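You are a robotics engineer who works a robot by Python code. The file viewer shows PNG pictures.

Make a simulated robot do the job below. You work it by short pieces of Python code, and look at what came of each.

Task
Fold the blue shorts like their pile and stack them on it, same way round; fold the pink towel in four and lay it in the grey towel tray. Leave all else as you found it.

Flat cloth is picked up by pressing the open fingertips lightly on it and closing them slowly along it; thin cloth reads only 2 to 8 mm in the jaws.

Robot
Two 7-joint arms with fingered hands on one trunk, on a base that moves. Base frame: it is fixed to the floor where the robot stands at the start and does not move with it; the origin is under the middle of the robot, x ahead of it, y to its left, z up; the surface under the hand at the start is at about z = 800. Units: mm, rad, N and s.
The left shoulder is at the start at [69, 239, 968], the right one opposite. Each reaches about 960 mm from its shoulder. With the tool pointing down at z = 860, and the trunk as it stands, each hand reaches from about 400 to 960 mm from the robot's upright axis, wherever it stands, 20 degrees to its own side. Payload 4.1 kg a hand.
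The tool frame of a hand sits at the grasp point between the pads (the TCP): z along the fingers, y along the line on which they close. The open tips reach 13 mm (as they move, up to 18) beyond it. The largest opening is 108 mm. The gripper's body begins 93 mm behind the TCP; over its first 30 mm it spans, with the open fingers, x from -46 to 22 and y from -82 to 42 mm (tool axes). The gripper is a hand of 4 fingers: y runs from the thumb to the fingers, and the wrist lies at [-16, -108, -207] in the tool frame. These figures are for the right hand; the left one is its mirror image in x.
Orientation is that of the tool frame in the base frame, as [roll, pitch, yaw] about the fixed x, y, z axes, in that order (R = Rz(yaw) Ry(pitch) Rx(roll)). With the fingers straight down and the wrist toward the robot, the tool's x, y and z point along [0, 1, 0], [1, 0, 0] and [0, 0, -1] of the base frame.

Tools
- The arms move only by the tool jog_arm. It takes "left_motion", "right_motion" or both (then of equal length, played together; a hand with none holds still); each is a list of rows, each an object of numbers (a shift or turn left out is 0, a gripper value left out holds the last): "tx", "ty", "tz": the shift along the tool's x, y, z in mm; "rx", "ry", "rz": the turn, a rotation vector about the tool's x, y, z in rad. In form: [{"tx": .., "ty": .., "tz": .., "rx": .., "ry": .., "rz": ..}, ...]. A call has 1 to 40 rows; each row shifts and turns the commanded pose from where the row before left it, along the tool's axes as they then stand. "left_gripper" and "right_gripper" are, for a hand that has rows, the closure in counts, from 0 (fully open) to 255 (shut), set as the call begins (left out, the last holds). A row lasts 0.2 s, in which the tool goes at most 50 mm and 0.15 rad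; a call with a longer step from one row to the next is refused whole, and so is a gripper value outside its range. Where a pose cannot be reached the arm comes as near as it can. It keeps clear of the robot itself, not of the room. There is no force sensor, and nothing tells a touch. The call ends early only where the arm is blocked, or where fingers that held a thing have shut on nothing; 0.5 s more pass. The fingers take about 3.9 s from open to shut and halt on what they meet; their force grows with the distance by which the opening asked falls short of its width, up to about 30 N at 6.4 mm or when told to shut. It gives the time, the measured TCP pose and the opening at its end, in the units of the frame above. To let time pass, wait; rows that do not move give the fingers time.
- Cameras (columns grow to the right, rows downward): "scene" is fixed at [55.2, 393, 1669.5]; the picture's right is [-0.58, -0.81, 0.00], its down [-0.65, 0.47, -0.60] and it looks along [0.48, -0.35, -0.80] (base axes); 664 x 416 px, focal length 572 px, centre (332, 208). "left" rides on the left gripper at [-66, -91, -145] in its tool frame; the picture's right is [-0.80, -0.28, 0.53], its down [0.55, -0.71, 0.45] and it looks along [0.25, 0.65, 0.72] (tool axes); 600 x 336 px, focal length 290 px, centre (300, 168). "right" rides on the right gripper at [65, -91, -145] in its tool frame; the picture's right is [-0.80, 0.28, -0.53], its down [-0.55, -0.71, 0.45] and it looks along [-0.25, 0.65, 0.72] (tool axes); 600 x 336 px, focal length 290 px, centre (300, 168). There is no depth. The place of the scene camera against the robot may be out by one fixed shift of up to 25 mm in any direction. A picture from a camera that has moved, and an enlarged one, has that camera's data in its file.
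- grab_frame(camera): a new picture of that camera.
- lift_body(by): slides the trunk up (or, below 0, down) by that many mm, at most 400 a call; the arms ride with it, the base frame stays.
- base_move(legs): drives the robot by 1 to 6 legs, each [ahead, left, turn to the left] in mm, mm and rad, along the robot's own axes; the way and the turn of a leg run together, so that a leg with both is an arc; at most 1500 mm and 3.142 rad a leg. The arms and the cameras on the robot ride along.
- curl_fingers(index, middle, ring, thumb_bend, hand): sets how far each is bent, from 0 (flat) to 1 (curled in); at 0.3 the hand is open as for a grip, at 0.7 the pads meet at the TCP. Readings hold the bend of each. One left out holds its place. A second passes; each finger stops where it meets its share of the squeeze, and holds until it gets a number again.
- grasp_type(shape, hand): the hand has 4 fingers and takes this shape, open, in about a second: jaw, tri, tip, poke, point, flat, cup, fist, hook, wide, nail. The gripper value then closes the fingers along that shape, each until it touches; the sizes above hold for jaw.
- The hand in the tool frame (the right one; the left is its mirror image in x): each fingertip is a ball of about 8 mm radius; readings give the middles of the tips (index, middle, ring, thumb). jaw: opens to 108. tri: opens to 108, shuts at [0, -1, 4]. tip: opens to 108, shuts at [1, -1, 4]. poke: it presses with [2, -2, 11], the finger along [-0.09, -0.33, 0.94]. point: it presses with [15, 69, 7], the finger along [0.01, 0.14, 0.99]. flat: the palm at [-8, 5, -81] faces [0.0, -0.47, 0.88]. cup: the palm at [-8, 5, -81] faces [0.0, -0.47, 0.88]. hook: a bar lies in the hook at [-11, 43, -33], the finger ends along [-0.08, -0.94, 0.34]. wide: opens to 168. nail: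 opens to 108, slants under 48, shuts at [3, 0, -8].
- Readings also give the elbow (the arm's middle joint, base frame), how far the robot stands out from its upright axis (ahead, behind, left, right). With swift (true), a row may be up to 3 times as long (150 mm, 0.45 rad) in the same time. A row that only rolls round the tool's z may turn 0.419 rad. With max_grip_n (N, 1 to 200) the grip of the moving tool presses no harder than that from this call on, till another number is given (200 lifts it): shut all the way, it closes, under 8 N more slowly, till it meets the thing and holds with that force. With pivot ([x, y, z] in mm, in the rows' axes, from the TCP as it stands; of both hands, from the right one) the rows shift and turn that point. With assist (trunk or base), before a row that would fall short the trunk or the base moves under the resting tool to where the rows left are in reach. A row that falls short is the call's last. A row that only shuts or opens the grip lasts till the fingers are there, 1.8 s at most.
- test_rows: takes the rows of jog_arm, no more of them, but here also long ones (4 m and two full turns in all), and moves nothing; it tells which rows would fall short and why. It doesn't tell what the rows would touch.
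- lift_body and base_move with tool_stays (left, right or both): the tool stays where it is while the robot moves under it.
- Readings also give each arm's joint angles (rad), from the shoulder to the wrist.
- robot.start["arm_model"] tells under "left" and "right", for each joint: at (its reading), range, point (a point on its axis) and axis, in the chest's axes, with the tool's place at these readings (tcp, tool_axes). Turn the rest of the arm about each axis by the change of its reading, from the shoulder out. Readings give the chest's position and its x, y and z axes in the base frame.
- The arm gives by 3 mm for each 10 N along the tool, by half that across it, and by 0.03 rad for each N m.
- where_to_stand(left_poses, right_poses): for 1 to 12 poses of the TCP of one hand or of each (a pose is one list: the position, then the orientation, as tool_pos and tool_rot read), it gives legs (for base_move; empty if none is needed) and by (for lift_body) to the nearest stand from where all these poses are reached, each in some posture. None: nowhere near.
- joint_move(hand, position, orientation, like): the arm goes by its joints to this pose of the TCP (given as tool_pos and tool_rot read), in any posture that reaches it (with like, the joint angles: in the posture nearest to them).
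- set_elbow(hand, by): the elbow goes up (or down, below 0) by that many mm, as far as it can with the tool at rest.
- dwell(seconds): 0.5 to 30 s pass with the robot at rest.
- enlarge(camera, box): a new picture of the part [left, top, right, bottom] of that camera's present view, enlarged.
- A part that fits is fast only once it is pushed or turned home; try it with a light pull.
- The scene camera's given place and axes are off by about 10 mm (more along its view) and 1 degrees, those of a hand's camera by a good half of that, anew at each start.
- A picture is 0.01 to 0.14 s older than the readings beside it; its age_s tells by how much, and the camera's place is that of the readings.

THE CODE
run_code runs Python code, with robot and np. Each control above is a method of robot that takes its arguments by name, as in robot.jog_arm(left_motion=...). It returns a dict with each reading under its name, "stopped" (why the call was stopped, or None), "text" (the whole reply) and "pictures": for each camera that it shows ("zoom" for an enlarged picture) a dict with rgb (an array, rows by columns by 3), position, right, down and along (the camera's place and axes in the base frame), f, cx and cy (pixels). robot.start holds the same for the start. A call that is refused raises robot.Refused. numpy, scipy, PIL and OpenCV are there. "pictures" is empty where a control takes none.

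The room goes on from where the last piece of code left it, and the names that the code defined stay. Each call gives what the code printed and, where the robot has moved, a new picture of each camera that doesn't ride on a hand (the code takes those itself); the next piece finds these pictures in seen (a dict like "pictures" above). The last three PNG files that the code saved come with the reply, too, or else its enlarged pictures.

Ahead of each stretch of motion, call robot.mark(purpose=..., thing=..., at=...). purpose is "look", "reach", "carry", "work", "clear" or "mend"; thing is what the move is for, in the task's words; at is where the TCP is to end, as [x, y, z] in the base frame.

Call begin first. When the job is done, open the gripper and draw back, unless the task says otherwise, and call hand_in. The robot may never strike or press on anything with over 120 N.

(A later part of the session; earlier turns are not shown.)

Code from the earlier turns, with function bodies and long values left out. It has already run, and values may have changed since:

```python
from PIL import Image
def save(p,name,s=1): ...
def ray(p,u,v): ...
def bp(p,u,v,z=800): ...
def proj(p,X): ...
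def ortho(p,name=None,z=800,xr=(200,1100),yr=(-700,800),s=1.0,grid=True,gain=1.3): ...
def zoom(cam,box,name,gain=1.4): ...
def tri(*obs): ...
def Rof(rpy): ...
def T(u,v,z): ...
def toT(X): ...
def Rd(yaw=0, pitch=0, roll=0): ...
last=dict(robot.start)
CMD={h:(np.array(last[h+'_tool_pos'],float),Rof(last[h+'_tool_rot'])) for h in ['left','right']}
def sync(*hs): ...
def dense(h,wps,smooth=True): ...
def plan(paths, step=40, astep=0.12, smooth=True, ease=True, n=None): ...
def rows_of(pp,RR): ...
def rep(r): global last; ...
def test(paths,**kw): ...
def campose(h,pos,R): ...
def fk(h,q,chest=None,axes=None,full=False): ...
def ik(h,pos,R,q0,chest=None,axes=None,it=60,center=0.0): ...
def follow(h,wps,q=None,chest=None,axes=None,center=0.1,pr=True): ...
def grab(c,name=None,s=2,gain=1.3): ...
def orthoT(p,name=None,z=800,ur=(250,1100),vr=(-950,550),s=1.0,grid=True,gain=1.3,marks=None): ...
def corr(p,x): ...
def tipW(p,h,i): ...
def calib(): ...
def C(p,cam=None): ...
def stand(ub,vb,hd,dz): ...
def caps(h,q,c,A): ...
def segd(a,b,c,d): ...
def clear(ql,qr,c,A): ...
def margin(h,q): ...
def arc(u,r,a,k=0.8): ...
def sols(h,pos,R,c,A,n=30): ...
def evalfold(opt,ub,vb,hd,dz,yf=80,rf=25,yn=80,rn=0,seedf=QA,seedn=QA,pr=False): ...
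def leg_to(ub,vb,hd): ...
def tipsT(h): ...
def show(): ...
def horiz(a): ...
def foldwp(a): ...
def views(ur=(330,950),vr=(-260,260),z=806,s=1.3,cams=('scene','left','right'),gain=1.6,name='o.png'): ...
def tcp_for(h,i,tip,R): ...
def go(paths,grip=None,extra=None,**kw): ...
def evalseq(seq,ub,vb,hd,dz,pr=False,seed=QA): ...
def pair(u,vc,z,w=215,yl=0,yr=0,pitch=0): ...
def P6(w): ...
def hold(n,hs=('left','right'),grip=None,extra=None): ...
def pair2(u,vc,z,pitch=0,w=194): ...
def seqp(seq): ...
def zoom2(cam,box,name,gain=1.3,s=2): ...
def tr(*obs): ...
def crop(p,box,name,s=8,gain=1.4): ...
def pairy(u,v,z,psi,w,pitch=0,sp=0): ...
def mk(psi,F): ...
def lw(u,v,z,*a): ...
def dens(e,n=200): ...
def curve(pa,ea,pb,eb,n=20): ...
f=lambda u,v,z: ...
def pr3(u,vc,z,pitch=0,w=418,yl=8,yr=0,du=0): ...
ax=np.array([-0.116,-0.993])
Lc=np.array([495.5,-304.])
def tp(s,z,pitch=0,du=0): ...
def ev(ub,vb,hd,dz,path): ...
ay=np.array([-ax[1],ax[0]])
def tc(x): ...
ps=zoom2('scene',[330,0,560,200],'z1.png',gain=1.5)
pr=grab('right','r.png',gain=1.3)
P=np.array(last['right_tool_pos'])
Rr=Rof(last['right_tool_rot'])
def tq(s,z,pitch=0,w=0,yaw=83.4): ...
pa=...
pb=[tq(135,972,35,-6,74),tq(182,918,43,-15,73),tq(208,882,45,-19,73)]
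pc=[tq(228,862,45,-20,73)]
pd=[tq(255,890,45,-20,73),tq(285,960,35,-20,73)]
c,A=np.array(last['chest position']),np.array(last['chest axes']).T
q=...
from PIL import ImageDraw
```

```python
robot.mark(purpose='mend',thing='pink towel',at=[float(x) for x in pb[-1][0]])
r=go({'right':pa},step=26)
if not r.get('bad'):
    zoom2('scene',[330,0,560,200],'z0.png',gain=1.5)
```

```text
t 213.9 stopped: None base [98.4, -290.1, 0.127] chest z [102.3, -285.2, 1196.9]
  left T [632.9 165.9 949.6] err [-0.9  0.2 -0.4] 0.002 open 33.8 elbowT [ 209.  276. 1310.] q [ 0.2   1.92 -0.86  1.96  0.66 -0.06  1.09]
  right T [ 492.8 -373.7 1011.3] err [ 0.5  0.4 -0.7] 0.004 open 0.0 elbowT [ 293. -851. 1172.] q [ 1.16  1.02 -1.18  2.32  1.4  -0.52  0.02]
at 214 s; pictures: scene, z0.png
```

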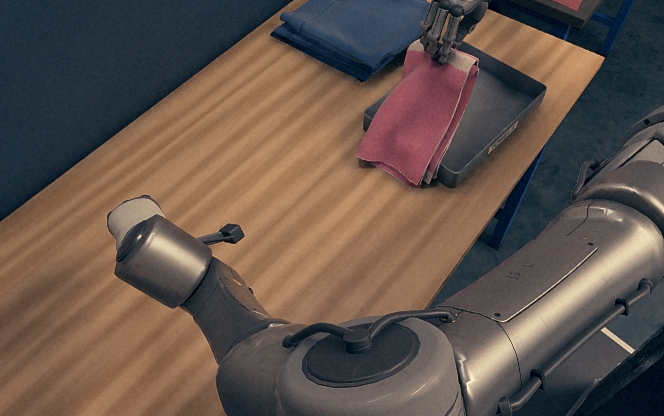

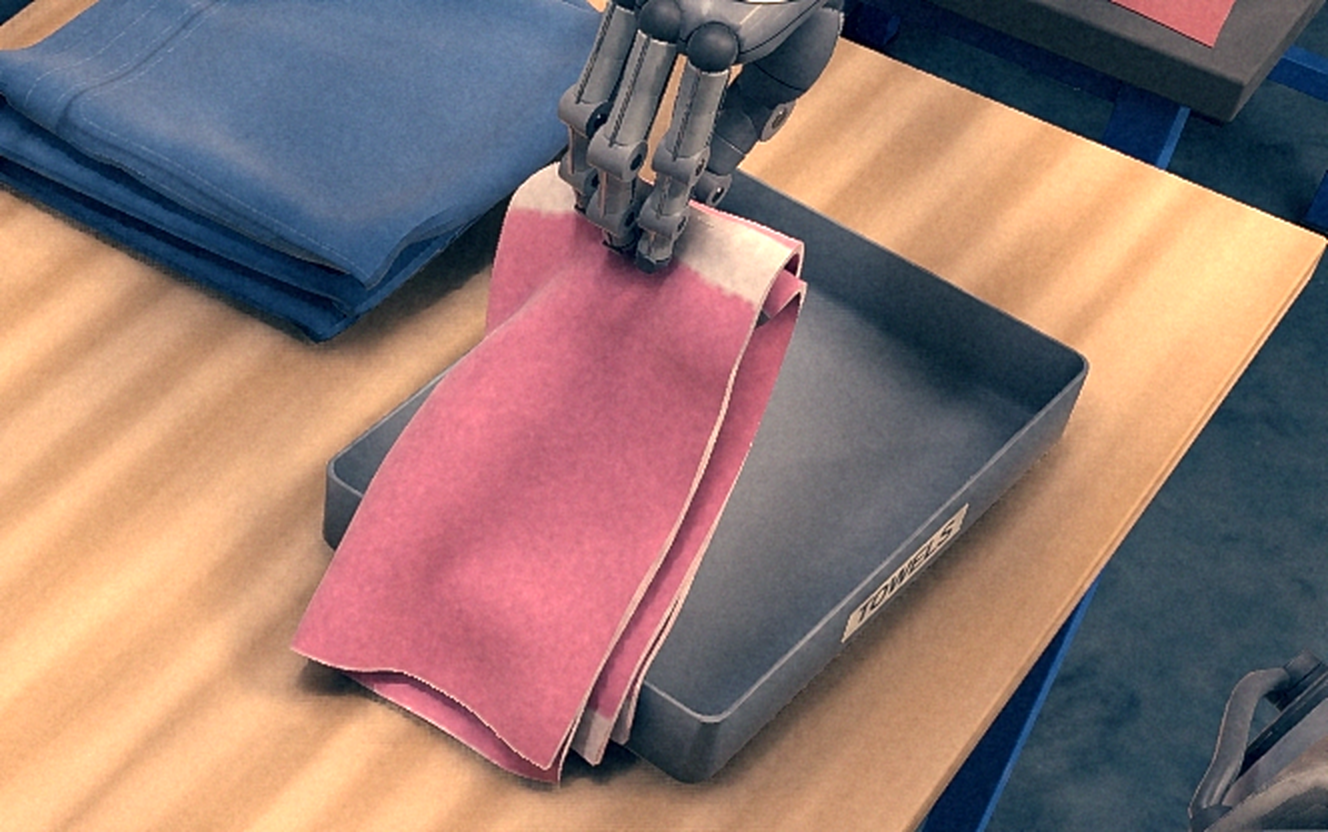

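```python
robot.mark(purpose='carry',thing='pink towel',at=[float(x) for x in pb[-1][0]])
r=go({'right':pb},step=18,astep=0.08)
ps=zoom2('scene',[330,0,560,200],'z1.png',gain=1.5)
pr=grab('right','r.png',gain=1.3); pr['cam']='right'
```

```text
t 217.1 stopped: None base [98.4, -290.1, 0.127] chest z [101.6, -286.2, 1196.5]
  left T [632.2 165.2 949.8] err [-1.5 -0.5 -0.2] 0.003 open 33.8 elbowT [ 209.  276. 1309.] q [ 0.2   1.92 -0.86  1.96  0.67 -0.06  1.08]
  right T [ 452.8 -508.1  881. ] err [ 0.3  0.3 -1. ] 0.003 open 0.0 elbowT [ 106. -886. 1017.] q [ 0.34  1.05 -0.59  2.06  2.34 -0.67 -1.32]
at 217 s; pictures: scene, z1.png, r.png
```

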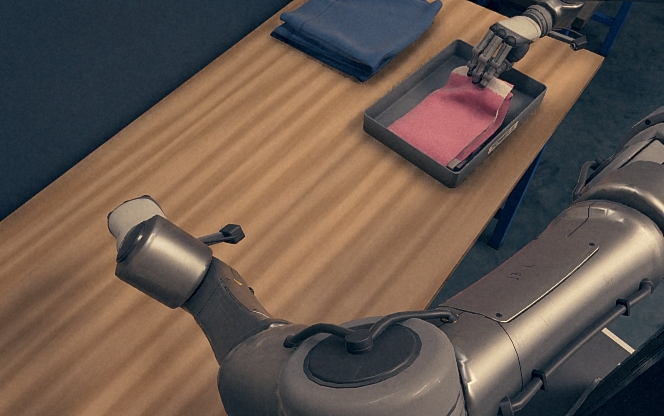

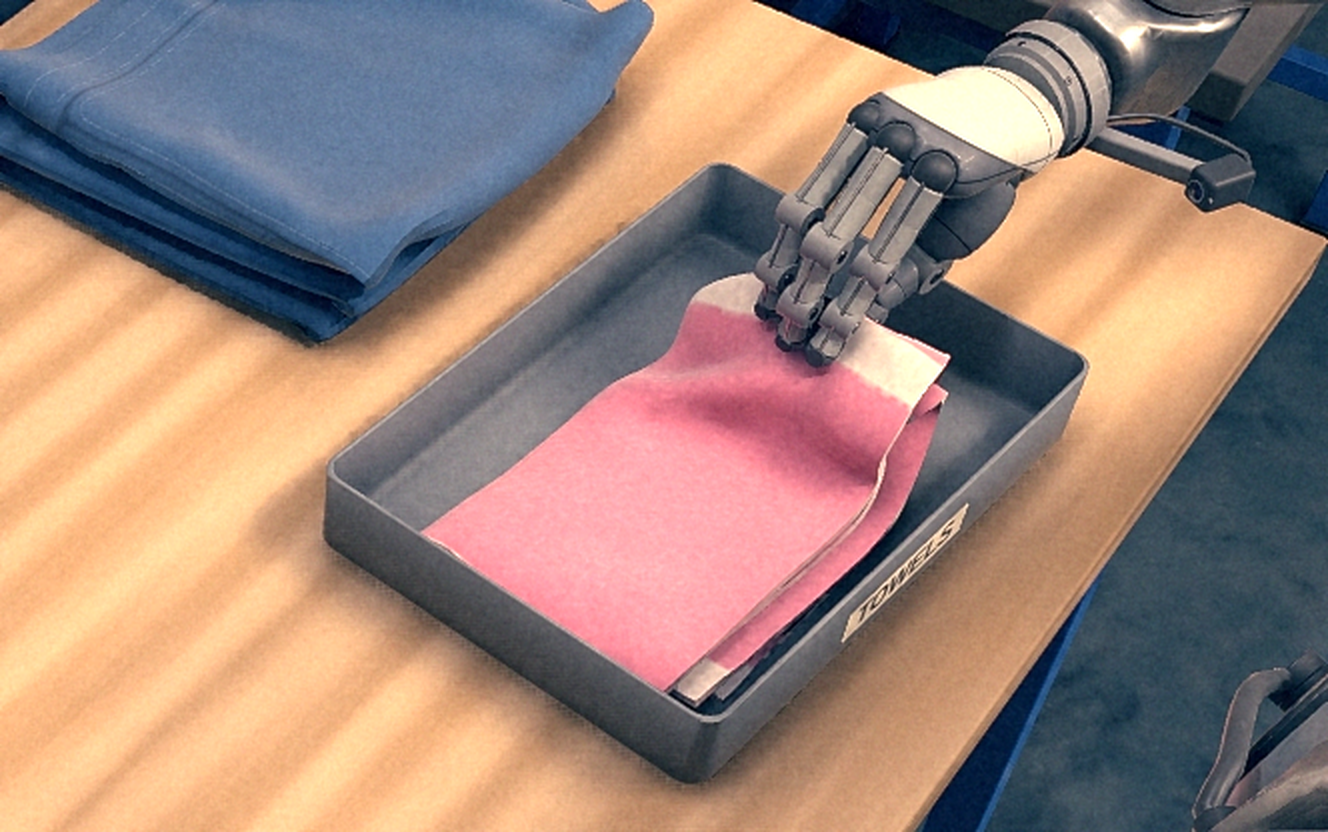

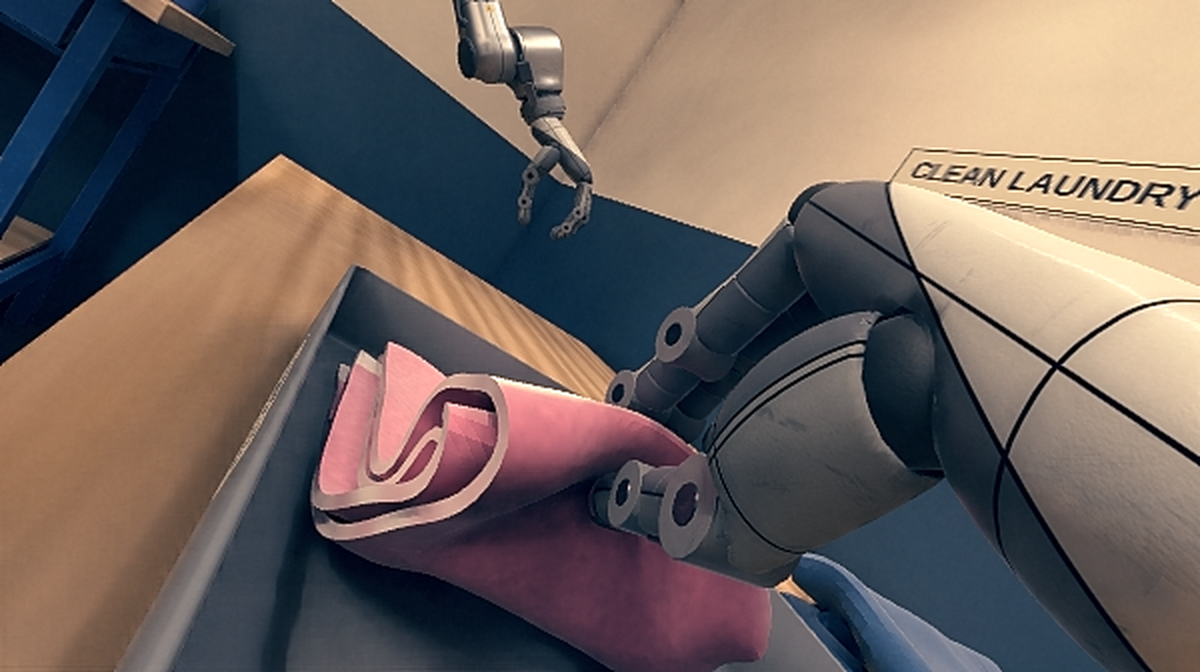

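```python
print('l3',tr((ps,697,704),(pr,360,350)),tc(tr((ps,697,704),(pr,360,350))[0]))
print('l4',tc(tr((ps,722,698),(pr,340,364))[0]))
for nm,(a,b,z) in dict(l3=(697,704,811),l4=(722,698,806),topfar=(423,533,820),topnear_edge=(668,690,820),fe=(600,393,822),ne=(850,520,820),ne3=(880,545,812)).items(): print(nm,tc(toT(bp(C(ps),a/2,b/2,z))))
for z in (815,820,825): print('top near',z,tc(toT(bp(C(pr),390/2,342/2,z))))
print('crest',tc(tr((ps,948,358),(pr,505,420))[0]))
pz=zoom2('right',[130,120,280,290],'z2.png',gain=1.4)
```

```text
l3 (array([ 404.3, -328.7,  815.4]), [0.3, 0.3]) [ 35. -88. 815.]
l4 [ 51. -93. 809.]
l3 [ 39. -86. 811.]
l4 [ 54. -90. 806.]
topfar [ 27.  69. 820.]
topnear_edge [ 29. -74. 820.]
fe [161.  65. 822.]
ne [176. -75. 820.]
ne3 [180. -92. 812.]
top near 815 [-11. -71. 815.]
top near 820 [  8. -73. 820.]
top near 825 [ 26. -76. 825.]
crest [239. -72. 880.]
at 217 s; pictures: z2.png
```

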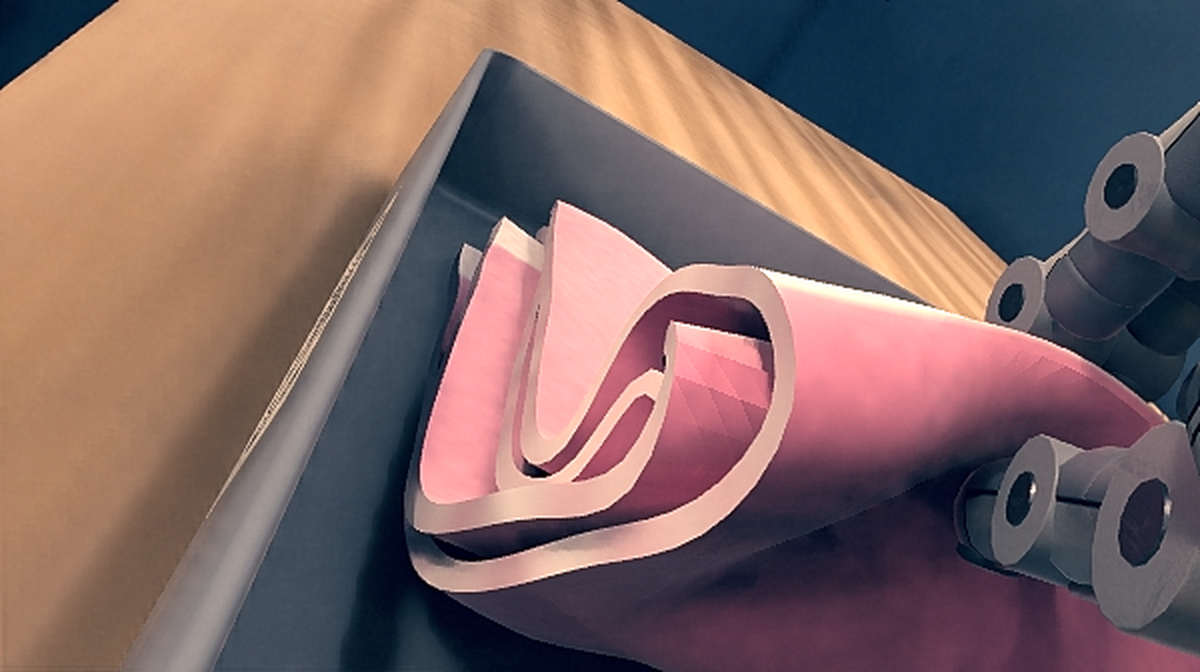

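```python
pc=[tq(236,868,45,-20,73)]
robot.mark(purpose='carry',thing='pink towel',at=[float(x) for x in pc[-1][0]])
r=go({'right':pc},step=10)
pd=[tq(238,870,45,-20,73),tq(250,881,45,-22,73),tq(275,906,43,-25,73),tq(295,960,32,-25,73),tq(290,1020,15,-20,73)]
robot.mark(purpose='clear',thing='pink towel',at=[float(x) for x in pd[-1][0]])
if not r.get('bad'):
    r=go({'right':pd[:1]},grip={'right':165},n=4,ease=False)
    r=go({'right':pd[1:]},step=16,astep=0.08)
ps=zoom2('scene',[330,0,560,200],'z1.png',gain=1.5)
pr=grab('right','r.png',gain=1.3); pr['cam']='right'
```

```text
t 218.6 stopped: None base [98.4, -290.1, 0.127] chest z [101.6, -286.3, 1196.6]
  left T [632.2 165.3 950. ] err [-1.6 -0.4  0. ] 0.003 open 33.8 elbowT [ 209.  276. 1309.] q [ 0.2   1.92 -0.86  1.96  0.67 -0.06  1.08]
  right T [ 448.9 -536.6  866.9] err [ 0.6 -0.6 -1.1] 0.004 open 0.0 elbowT [  88. -884. 1010.] q [ 0.28  1.04 -0.52  1.99  2.39 -0.77 -1.4 ]
t 220.7 stopped: None base [98.4, -290.1, 0.127] chest z [101.5, -286.4, 1196.6]
  left T [632.1 165.2 950. ] err [-1.6 -0.5  0. ] 0.003 open 33.8 elbowT [ 209.  276. 1309.] q [ 0.2   1.92 -0.86  1.96  0.67 -0.06  1.08]
  right T [ 448.6 -538.8  869.2] err [ 0.6 -0.8 -0.8] 0.003 open 37.5 elbowT [  87. -885. 1011.] q [ 0.27  1.05 -0.51  1.99  2.39 -0.77 -1.4 ]
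t 223.6 stopped: None base [98.4, -290.1, 0.127] chest z [101.7, -286.4, 1196.6]
  left T [632.3 165.1 950.1] err [-1.4 -0.6  0.1] 0.003 open 33.8 elbowT [ 209.  276. 1309.] q [ 0.2   1.92 -0.86  1.96  0.67 -0.06  1.08]
  right T [ 442.2 -590.5 1019. ] err [ 0.2 -0.9 -1. ] 0.003 open 37.5 elbowT [ 119. -931. 1203.] q [ 0.76  1.46 -0.65  2.3   2.09 -0.82 -0.63]
at 224 s; pictures: scene, z1.png, r.png
```

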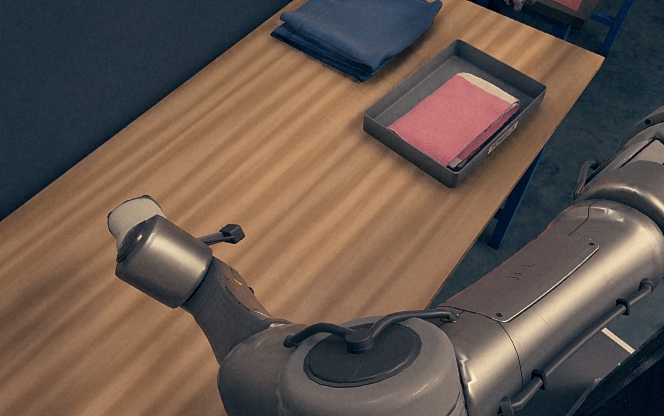

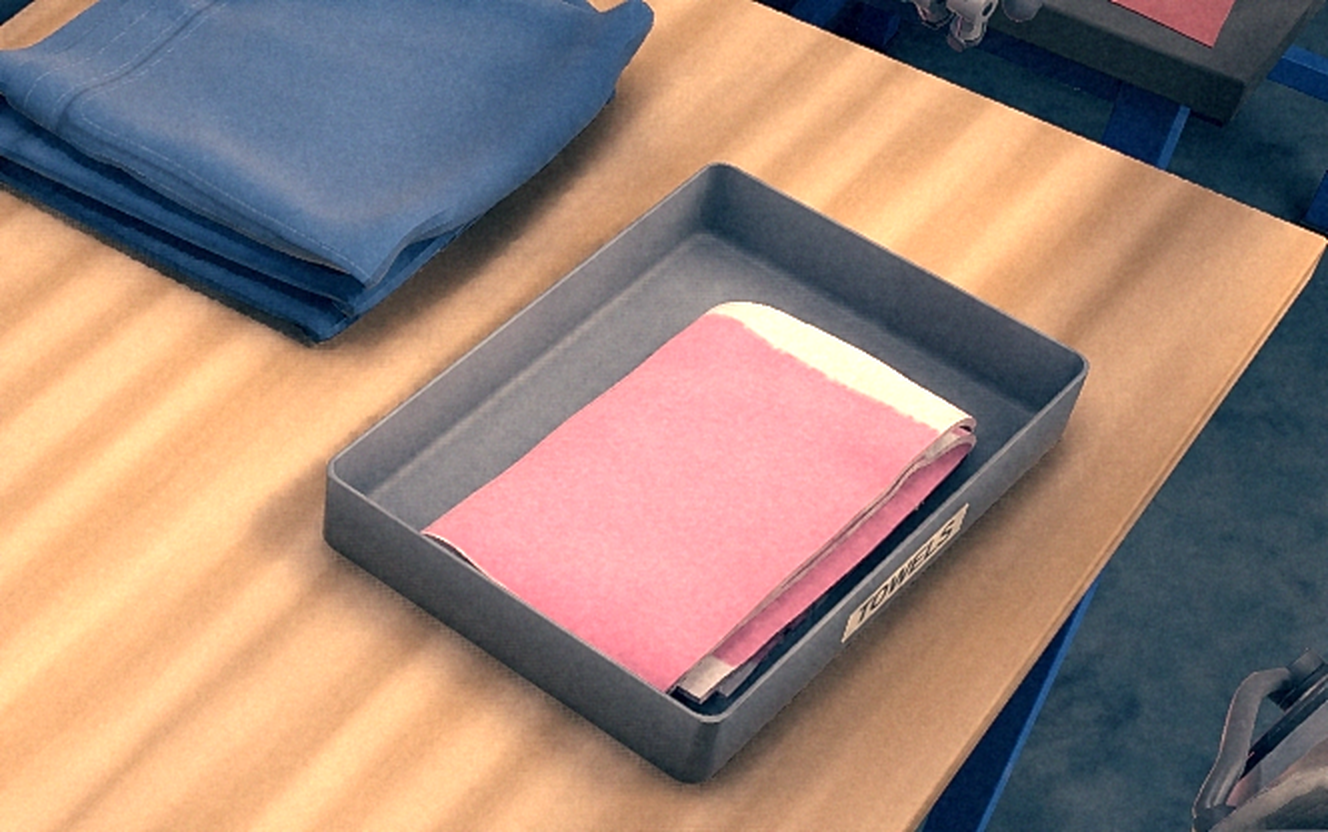

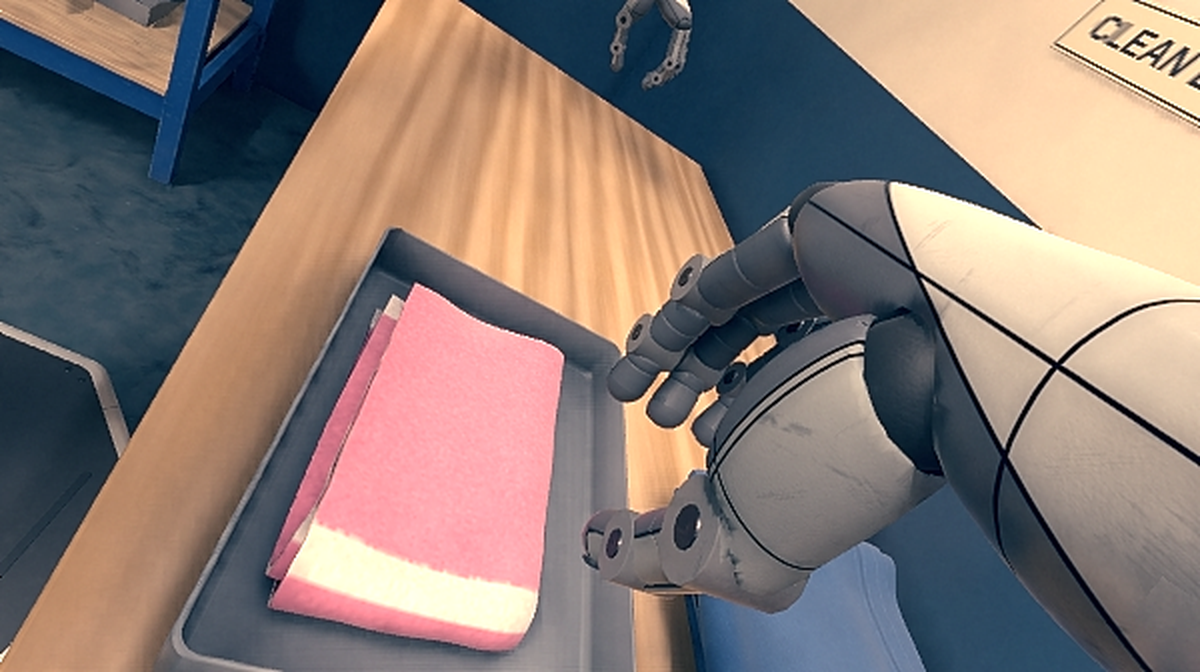

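```python
o=views(ur=(320,1000),vr=(-800,-250),z=822,s=1.1,cams=('scene','right'),gain=1.5)
for nm,(a,b,z) in dict(topnear=(415,284,822),topfar=(562,352,826),foldfar=(525,648,818),foldnear=(270,607,818),l3=(393,295,814),l4=(377,309,808)).items(): print(nm,tc(toT(bp(C(pr),a/2,b/2,z))))
for nm,(a,b) in dict(FL=(330,465),NL=(712,722),NR=(1088,362),FR=(718,163)).items(): print(nm,tc(toT(bp(C(ps),a/2,b/2,853))))
zoom2('scene',[260,0,460,110],'z3.png',gain=1.8)
zoom2('right',[120,120,320,336],'z4.png',gain=1.1)
```

```text
topnear [ 21. -76. 822.]
topfar [ 19.  65. 826.]
foldfar [271.  57. 818.]
foldnear [283. -82. 818.]
l3 [ 36. -87. 814.]
l4 [ 52. -93. 808.]
FL [  5. 111. 853.]
NL [   2. -111.  853.]
NR [ 315. -112.  853.]
FR [313. 109. 853.]
at 224 s; pictures: o.png, z3.png, z4.png
```

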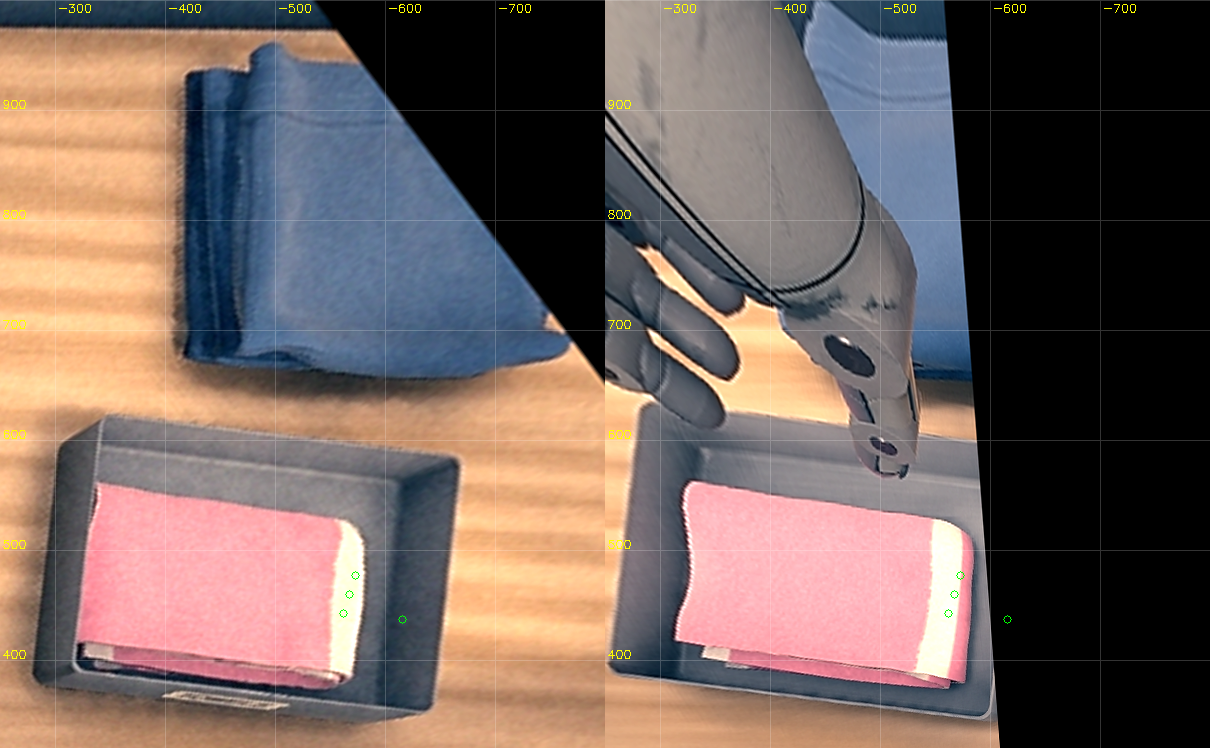

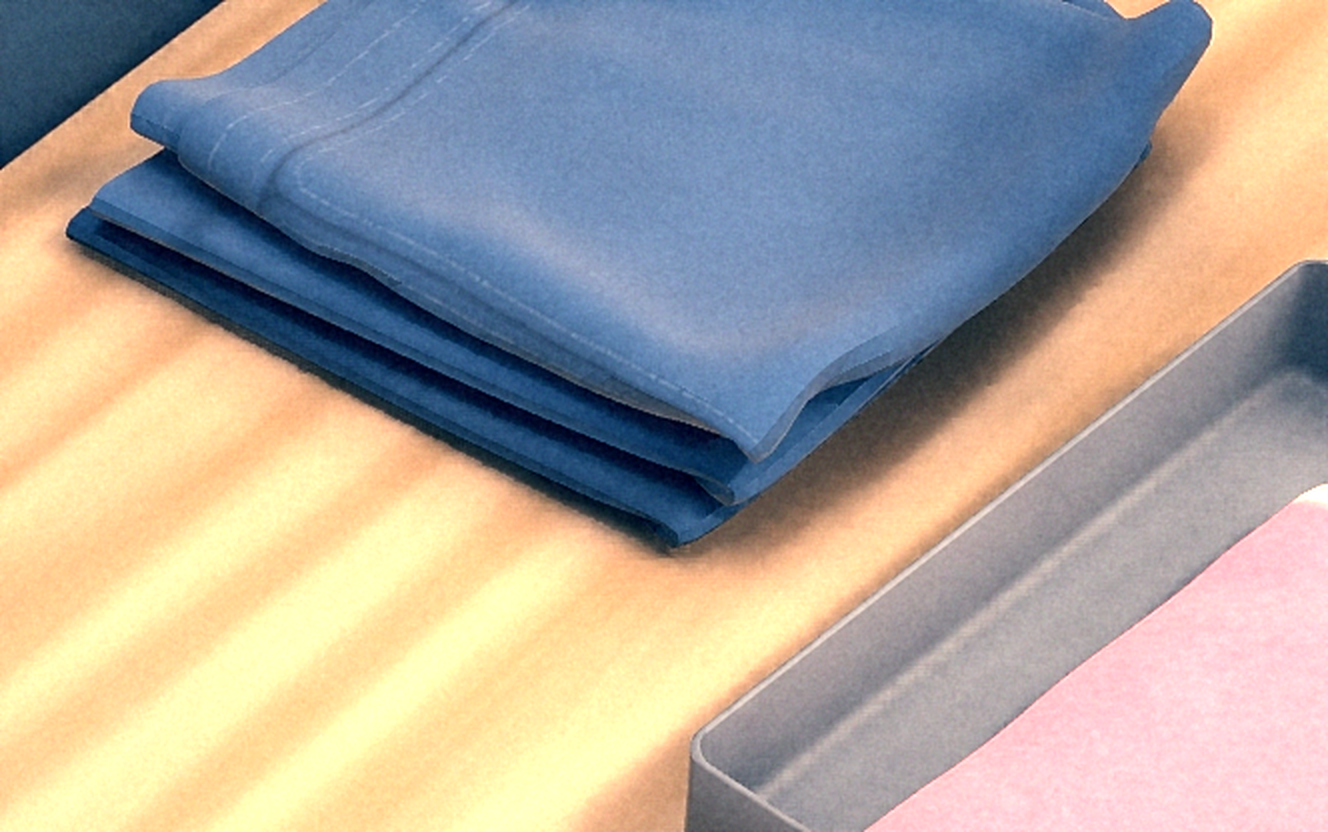

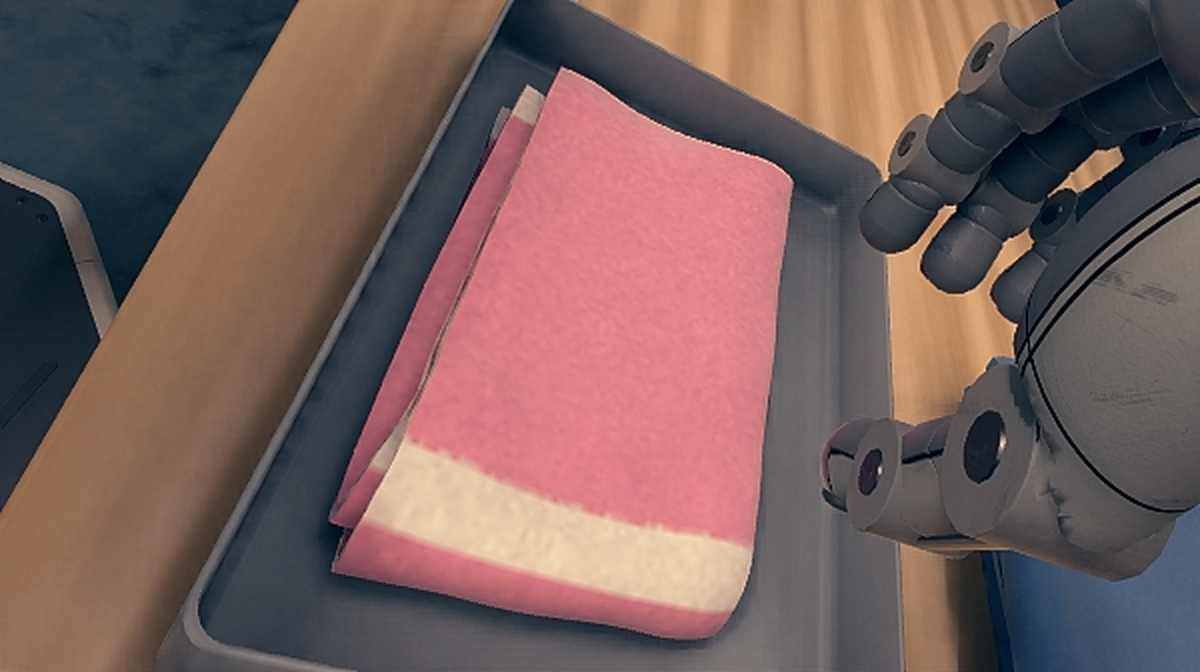

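```python
pe=tq(290,1075,8,-20,73)
pL=toT(CMD['left'][0]); le=(T(pL[0]-25,pL[1],pL[2]+50),CMD['left'][1])
pth={'right':[pe],'left':[le]}
r=test(pth,step=12)
if 'short' not in r['text']:
    robot.mark(purpose='clear',thing='pink towel',at=[float(x) for x in pe[0]])
    r=go(pth,grip={'right':0,'left':0},step=12)
zoom2('scene',[260,0,570,200],'z1.png',gain=1.5)
```

```text
rows 6 every row is in reach
left fingertips at the last pose, as now bent (base frame): [[553.0, 330.0, 1000.0], [554.0, 349.0, 1000.0], [553.0, 366.0, 1004.0], [503.0, 342.0, 992.0]]
right fingertips at the last pose, as now bent (base frame): [[590.0, -402.0, 1073.0], [609.0, -402.0, 1074.0], [627.0, -403.0, 1078.0], [601.0, -457.0, 1067.0]]
t 225.4 stopped: None base [98.4, -290.1, 0.127] chest z [101.8, -286.4, 1195.1]
  left T [ 606.8  165.3 1000.2] err [-2.  -0.4  0.2] 0.003 open 102.9 elbowT [ 183.  259. 1363.] q [ 0.36  2.08 -1.04  2.04  0.59  0.02  1.22]
  right T [ 442.1 -590.2 1074.2] err [ 0.1 -0.5 -0.8] 0.002 open 105.1 elbowT [ 137. -926. 1235.] q [ 0.96  1.48 -0.66  2.31  2.09 -0.98 -0.45]
at 225 s; pictures: scene, z1.png
```

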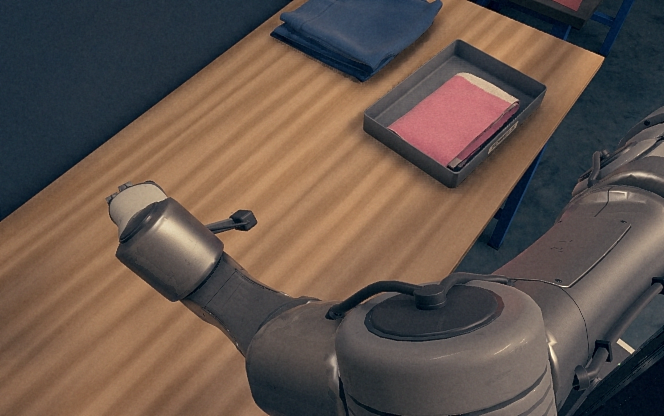

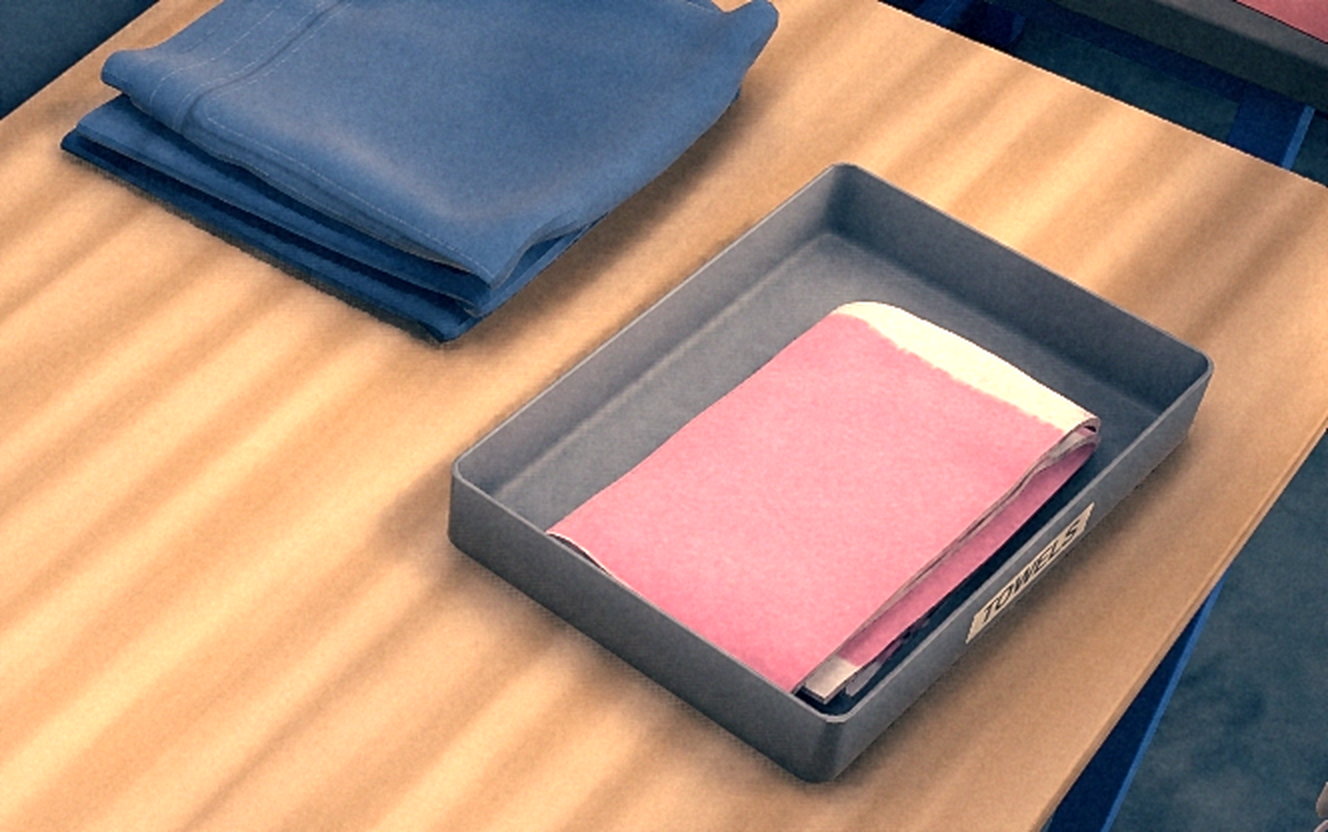

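Request:
hand_in()

```text
Handed in.
```

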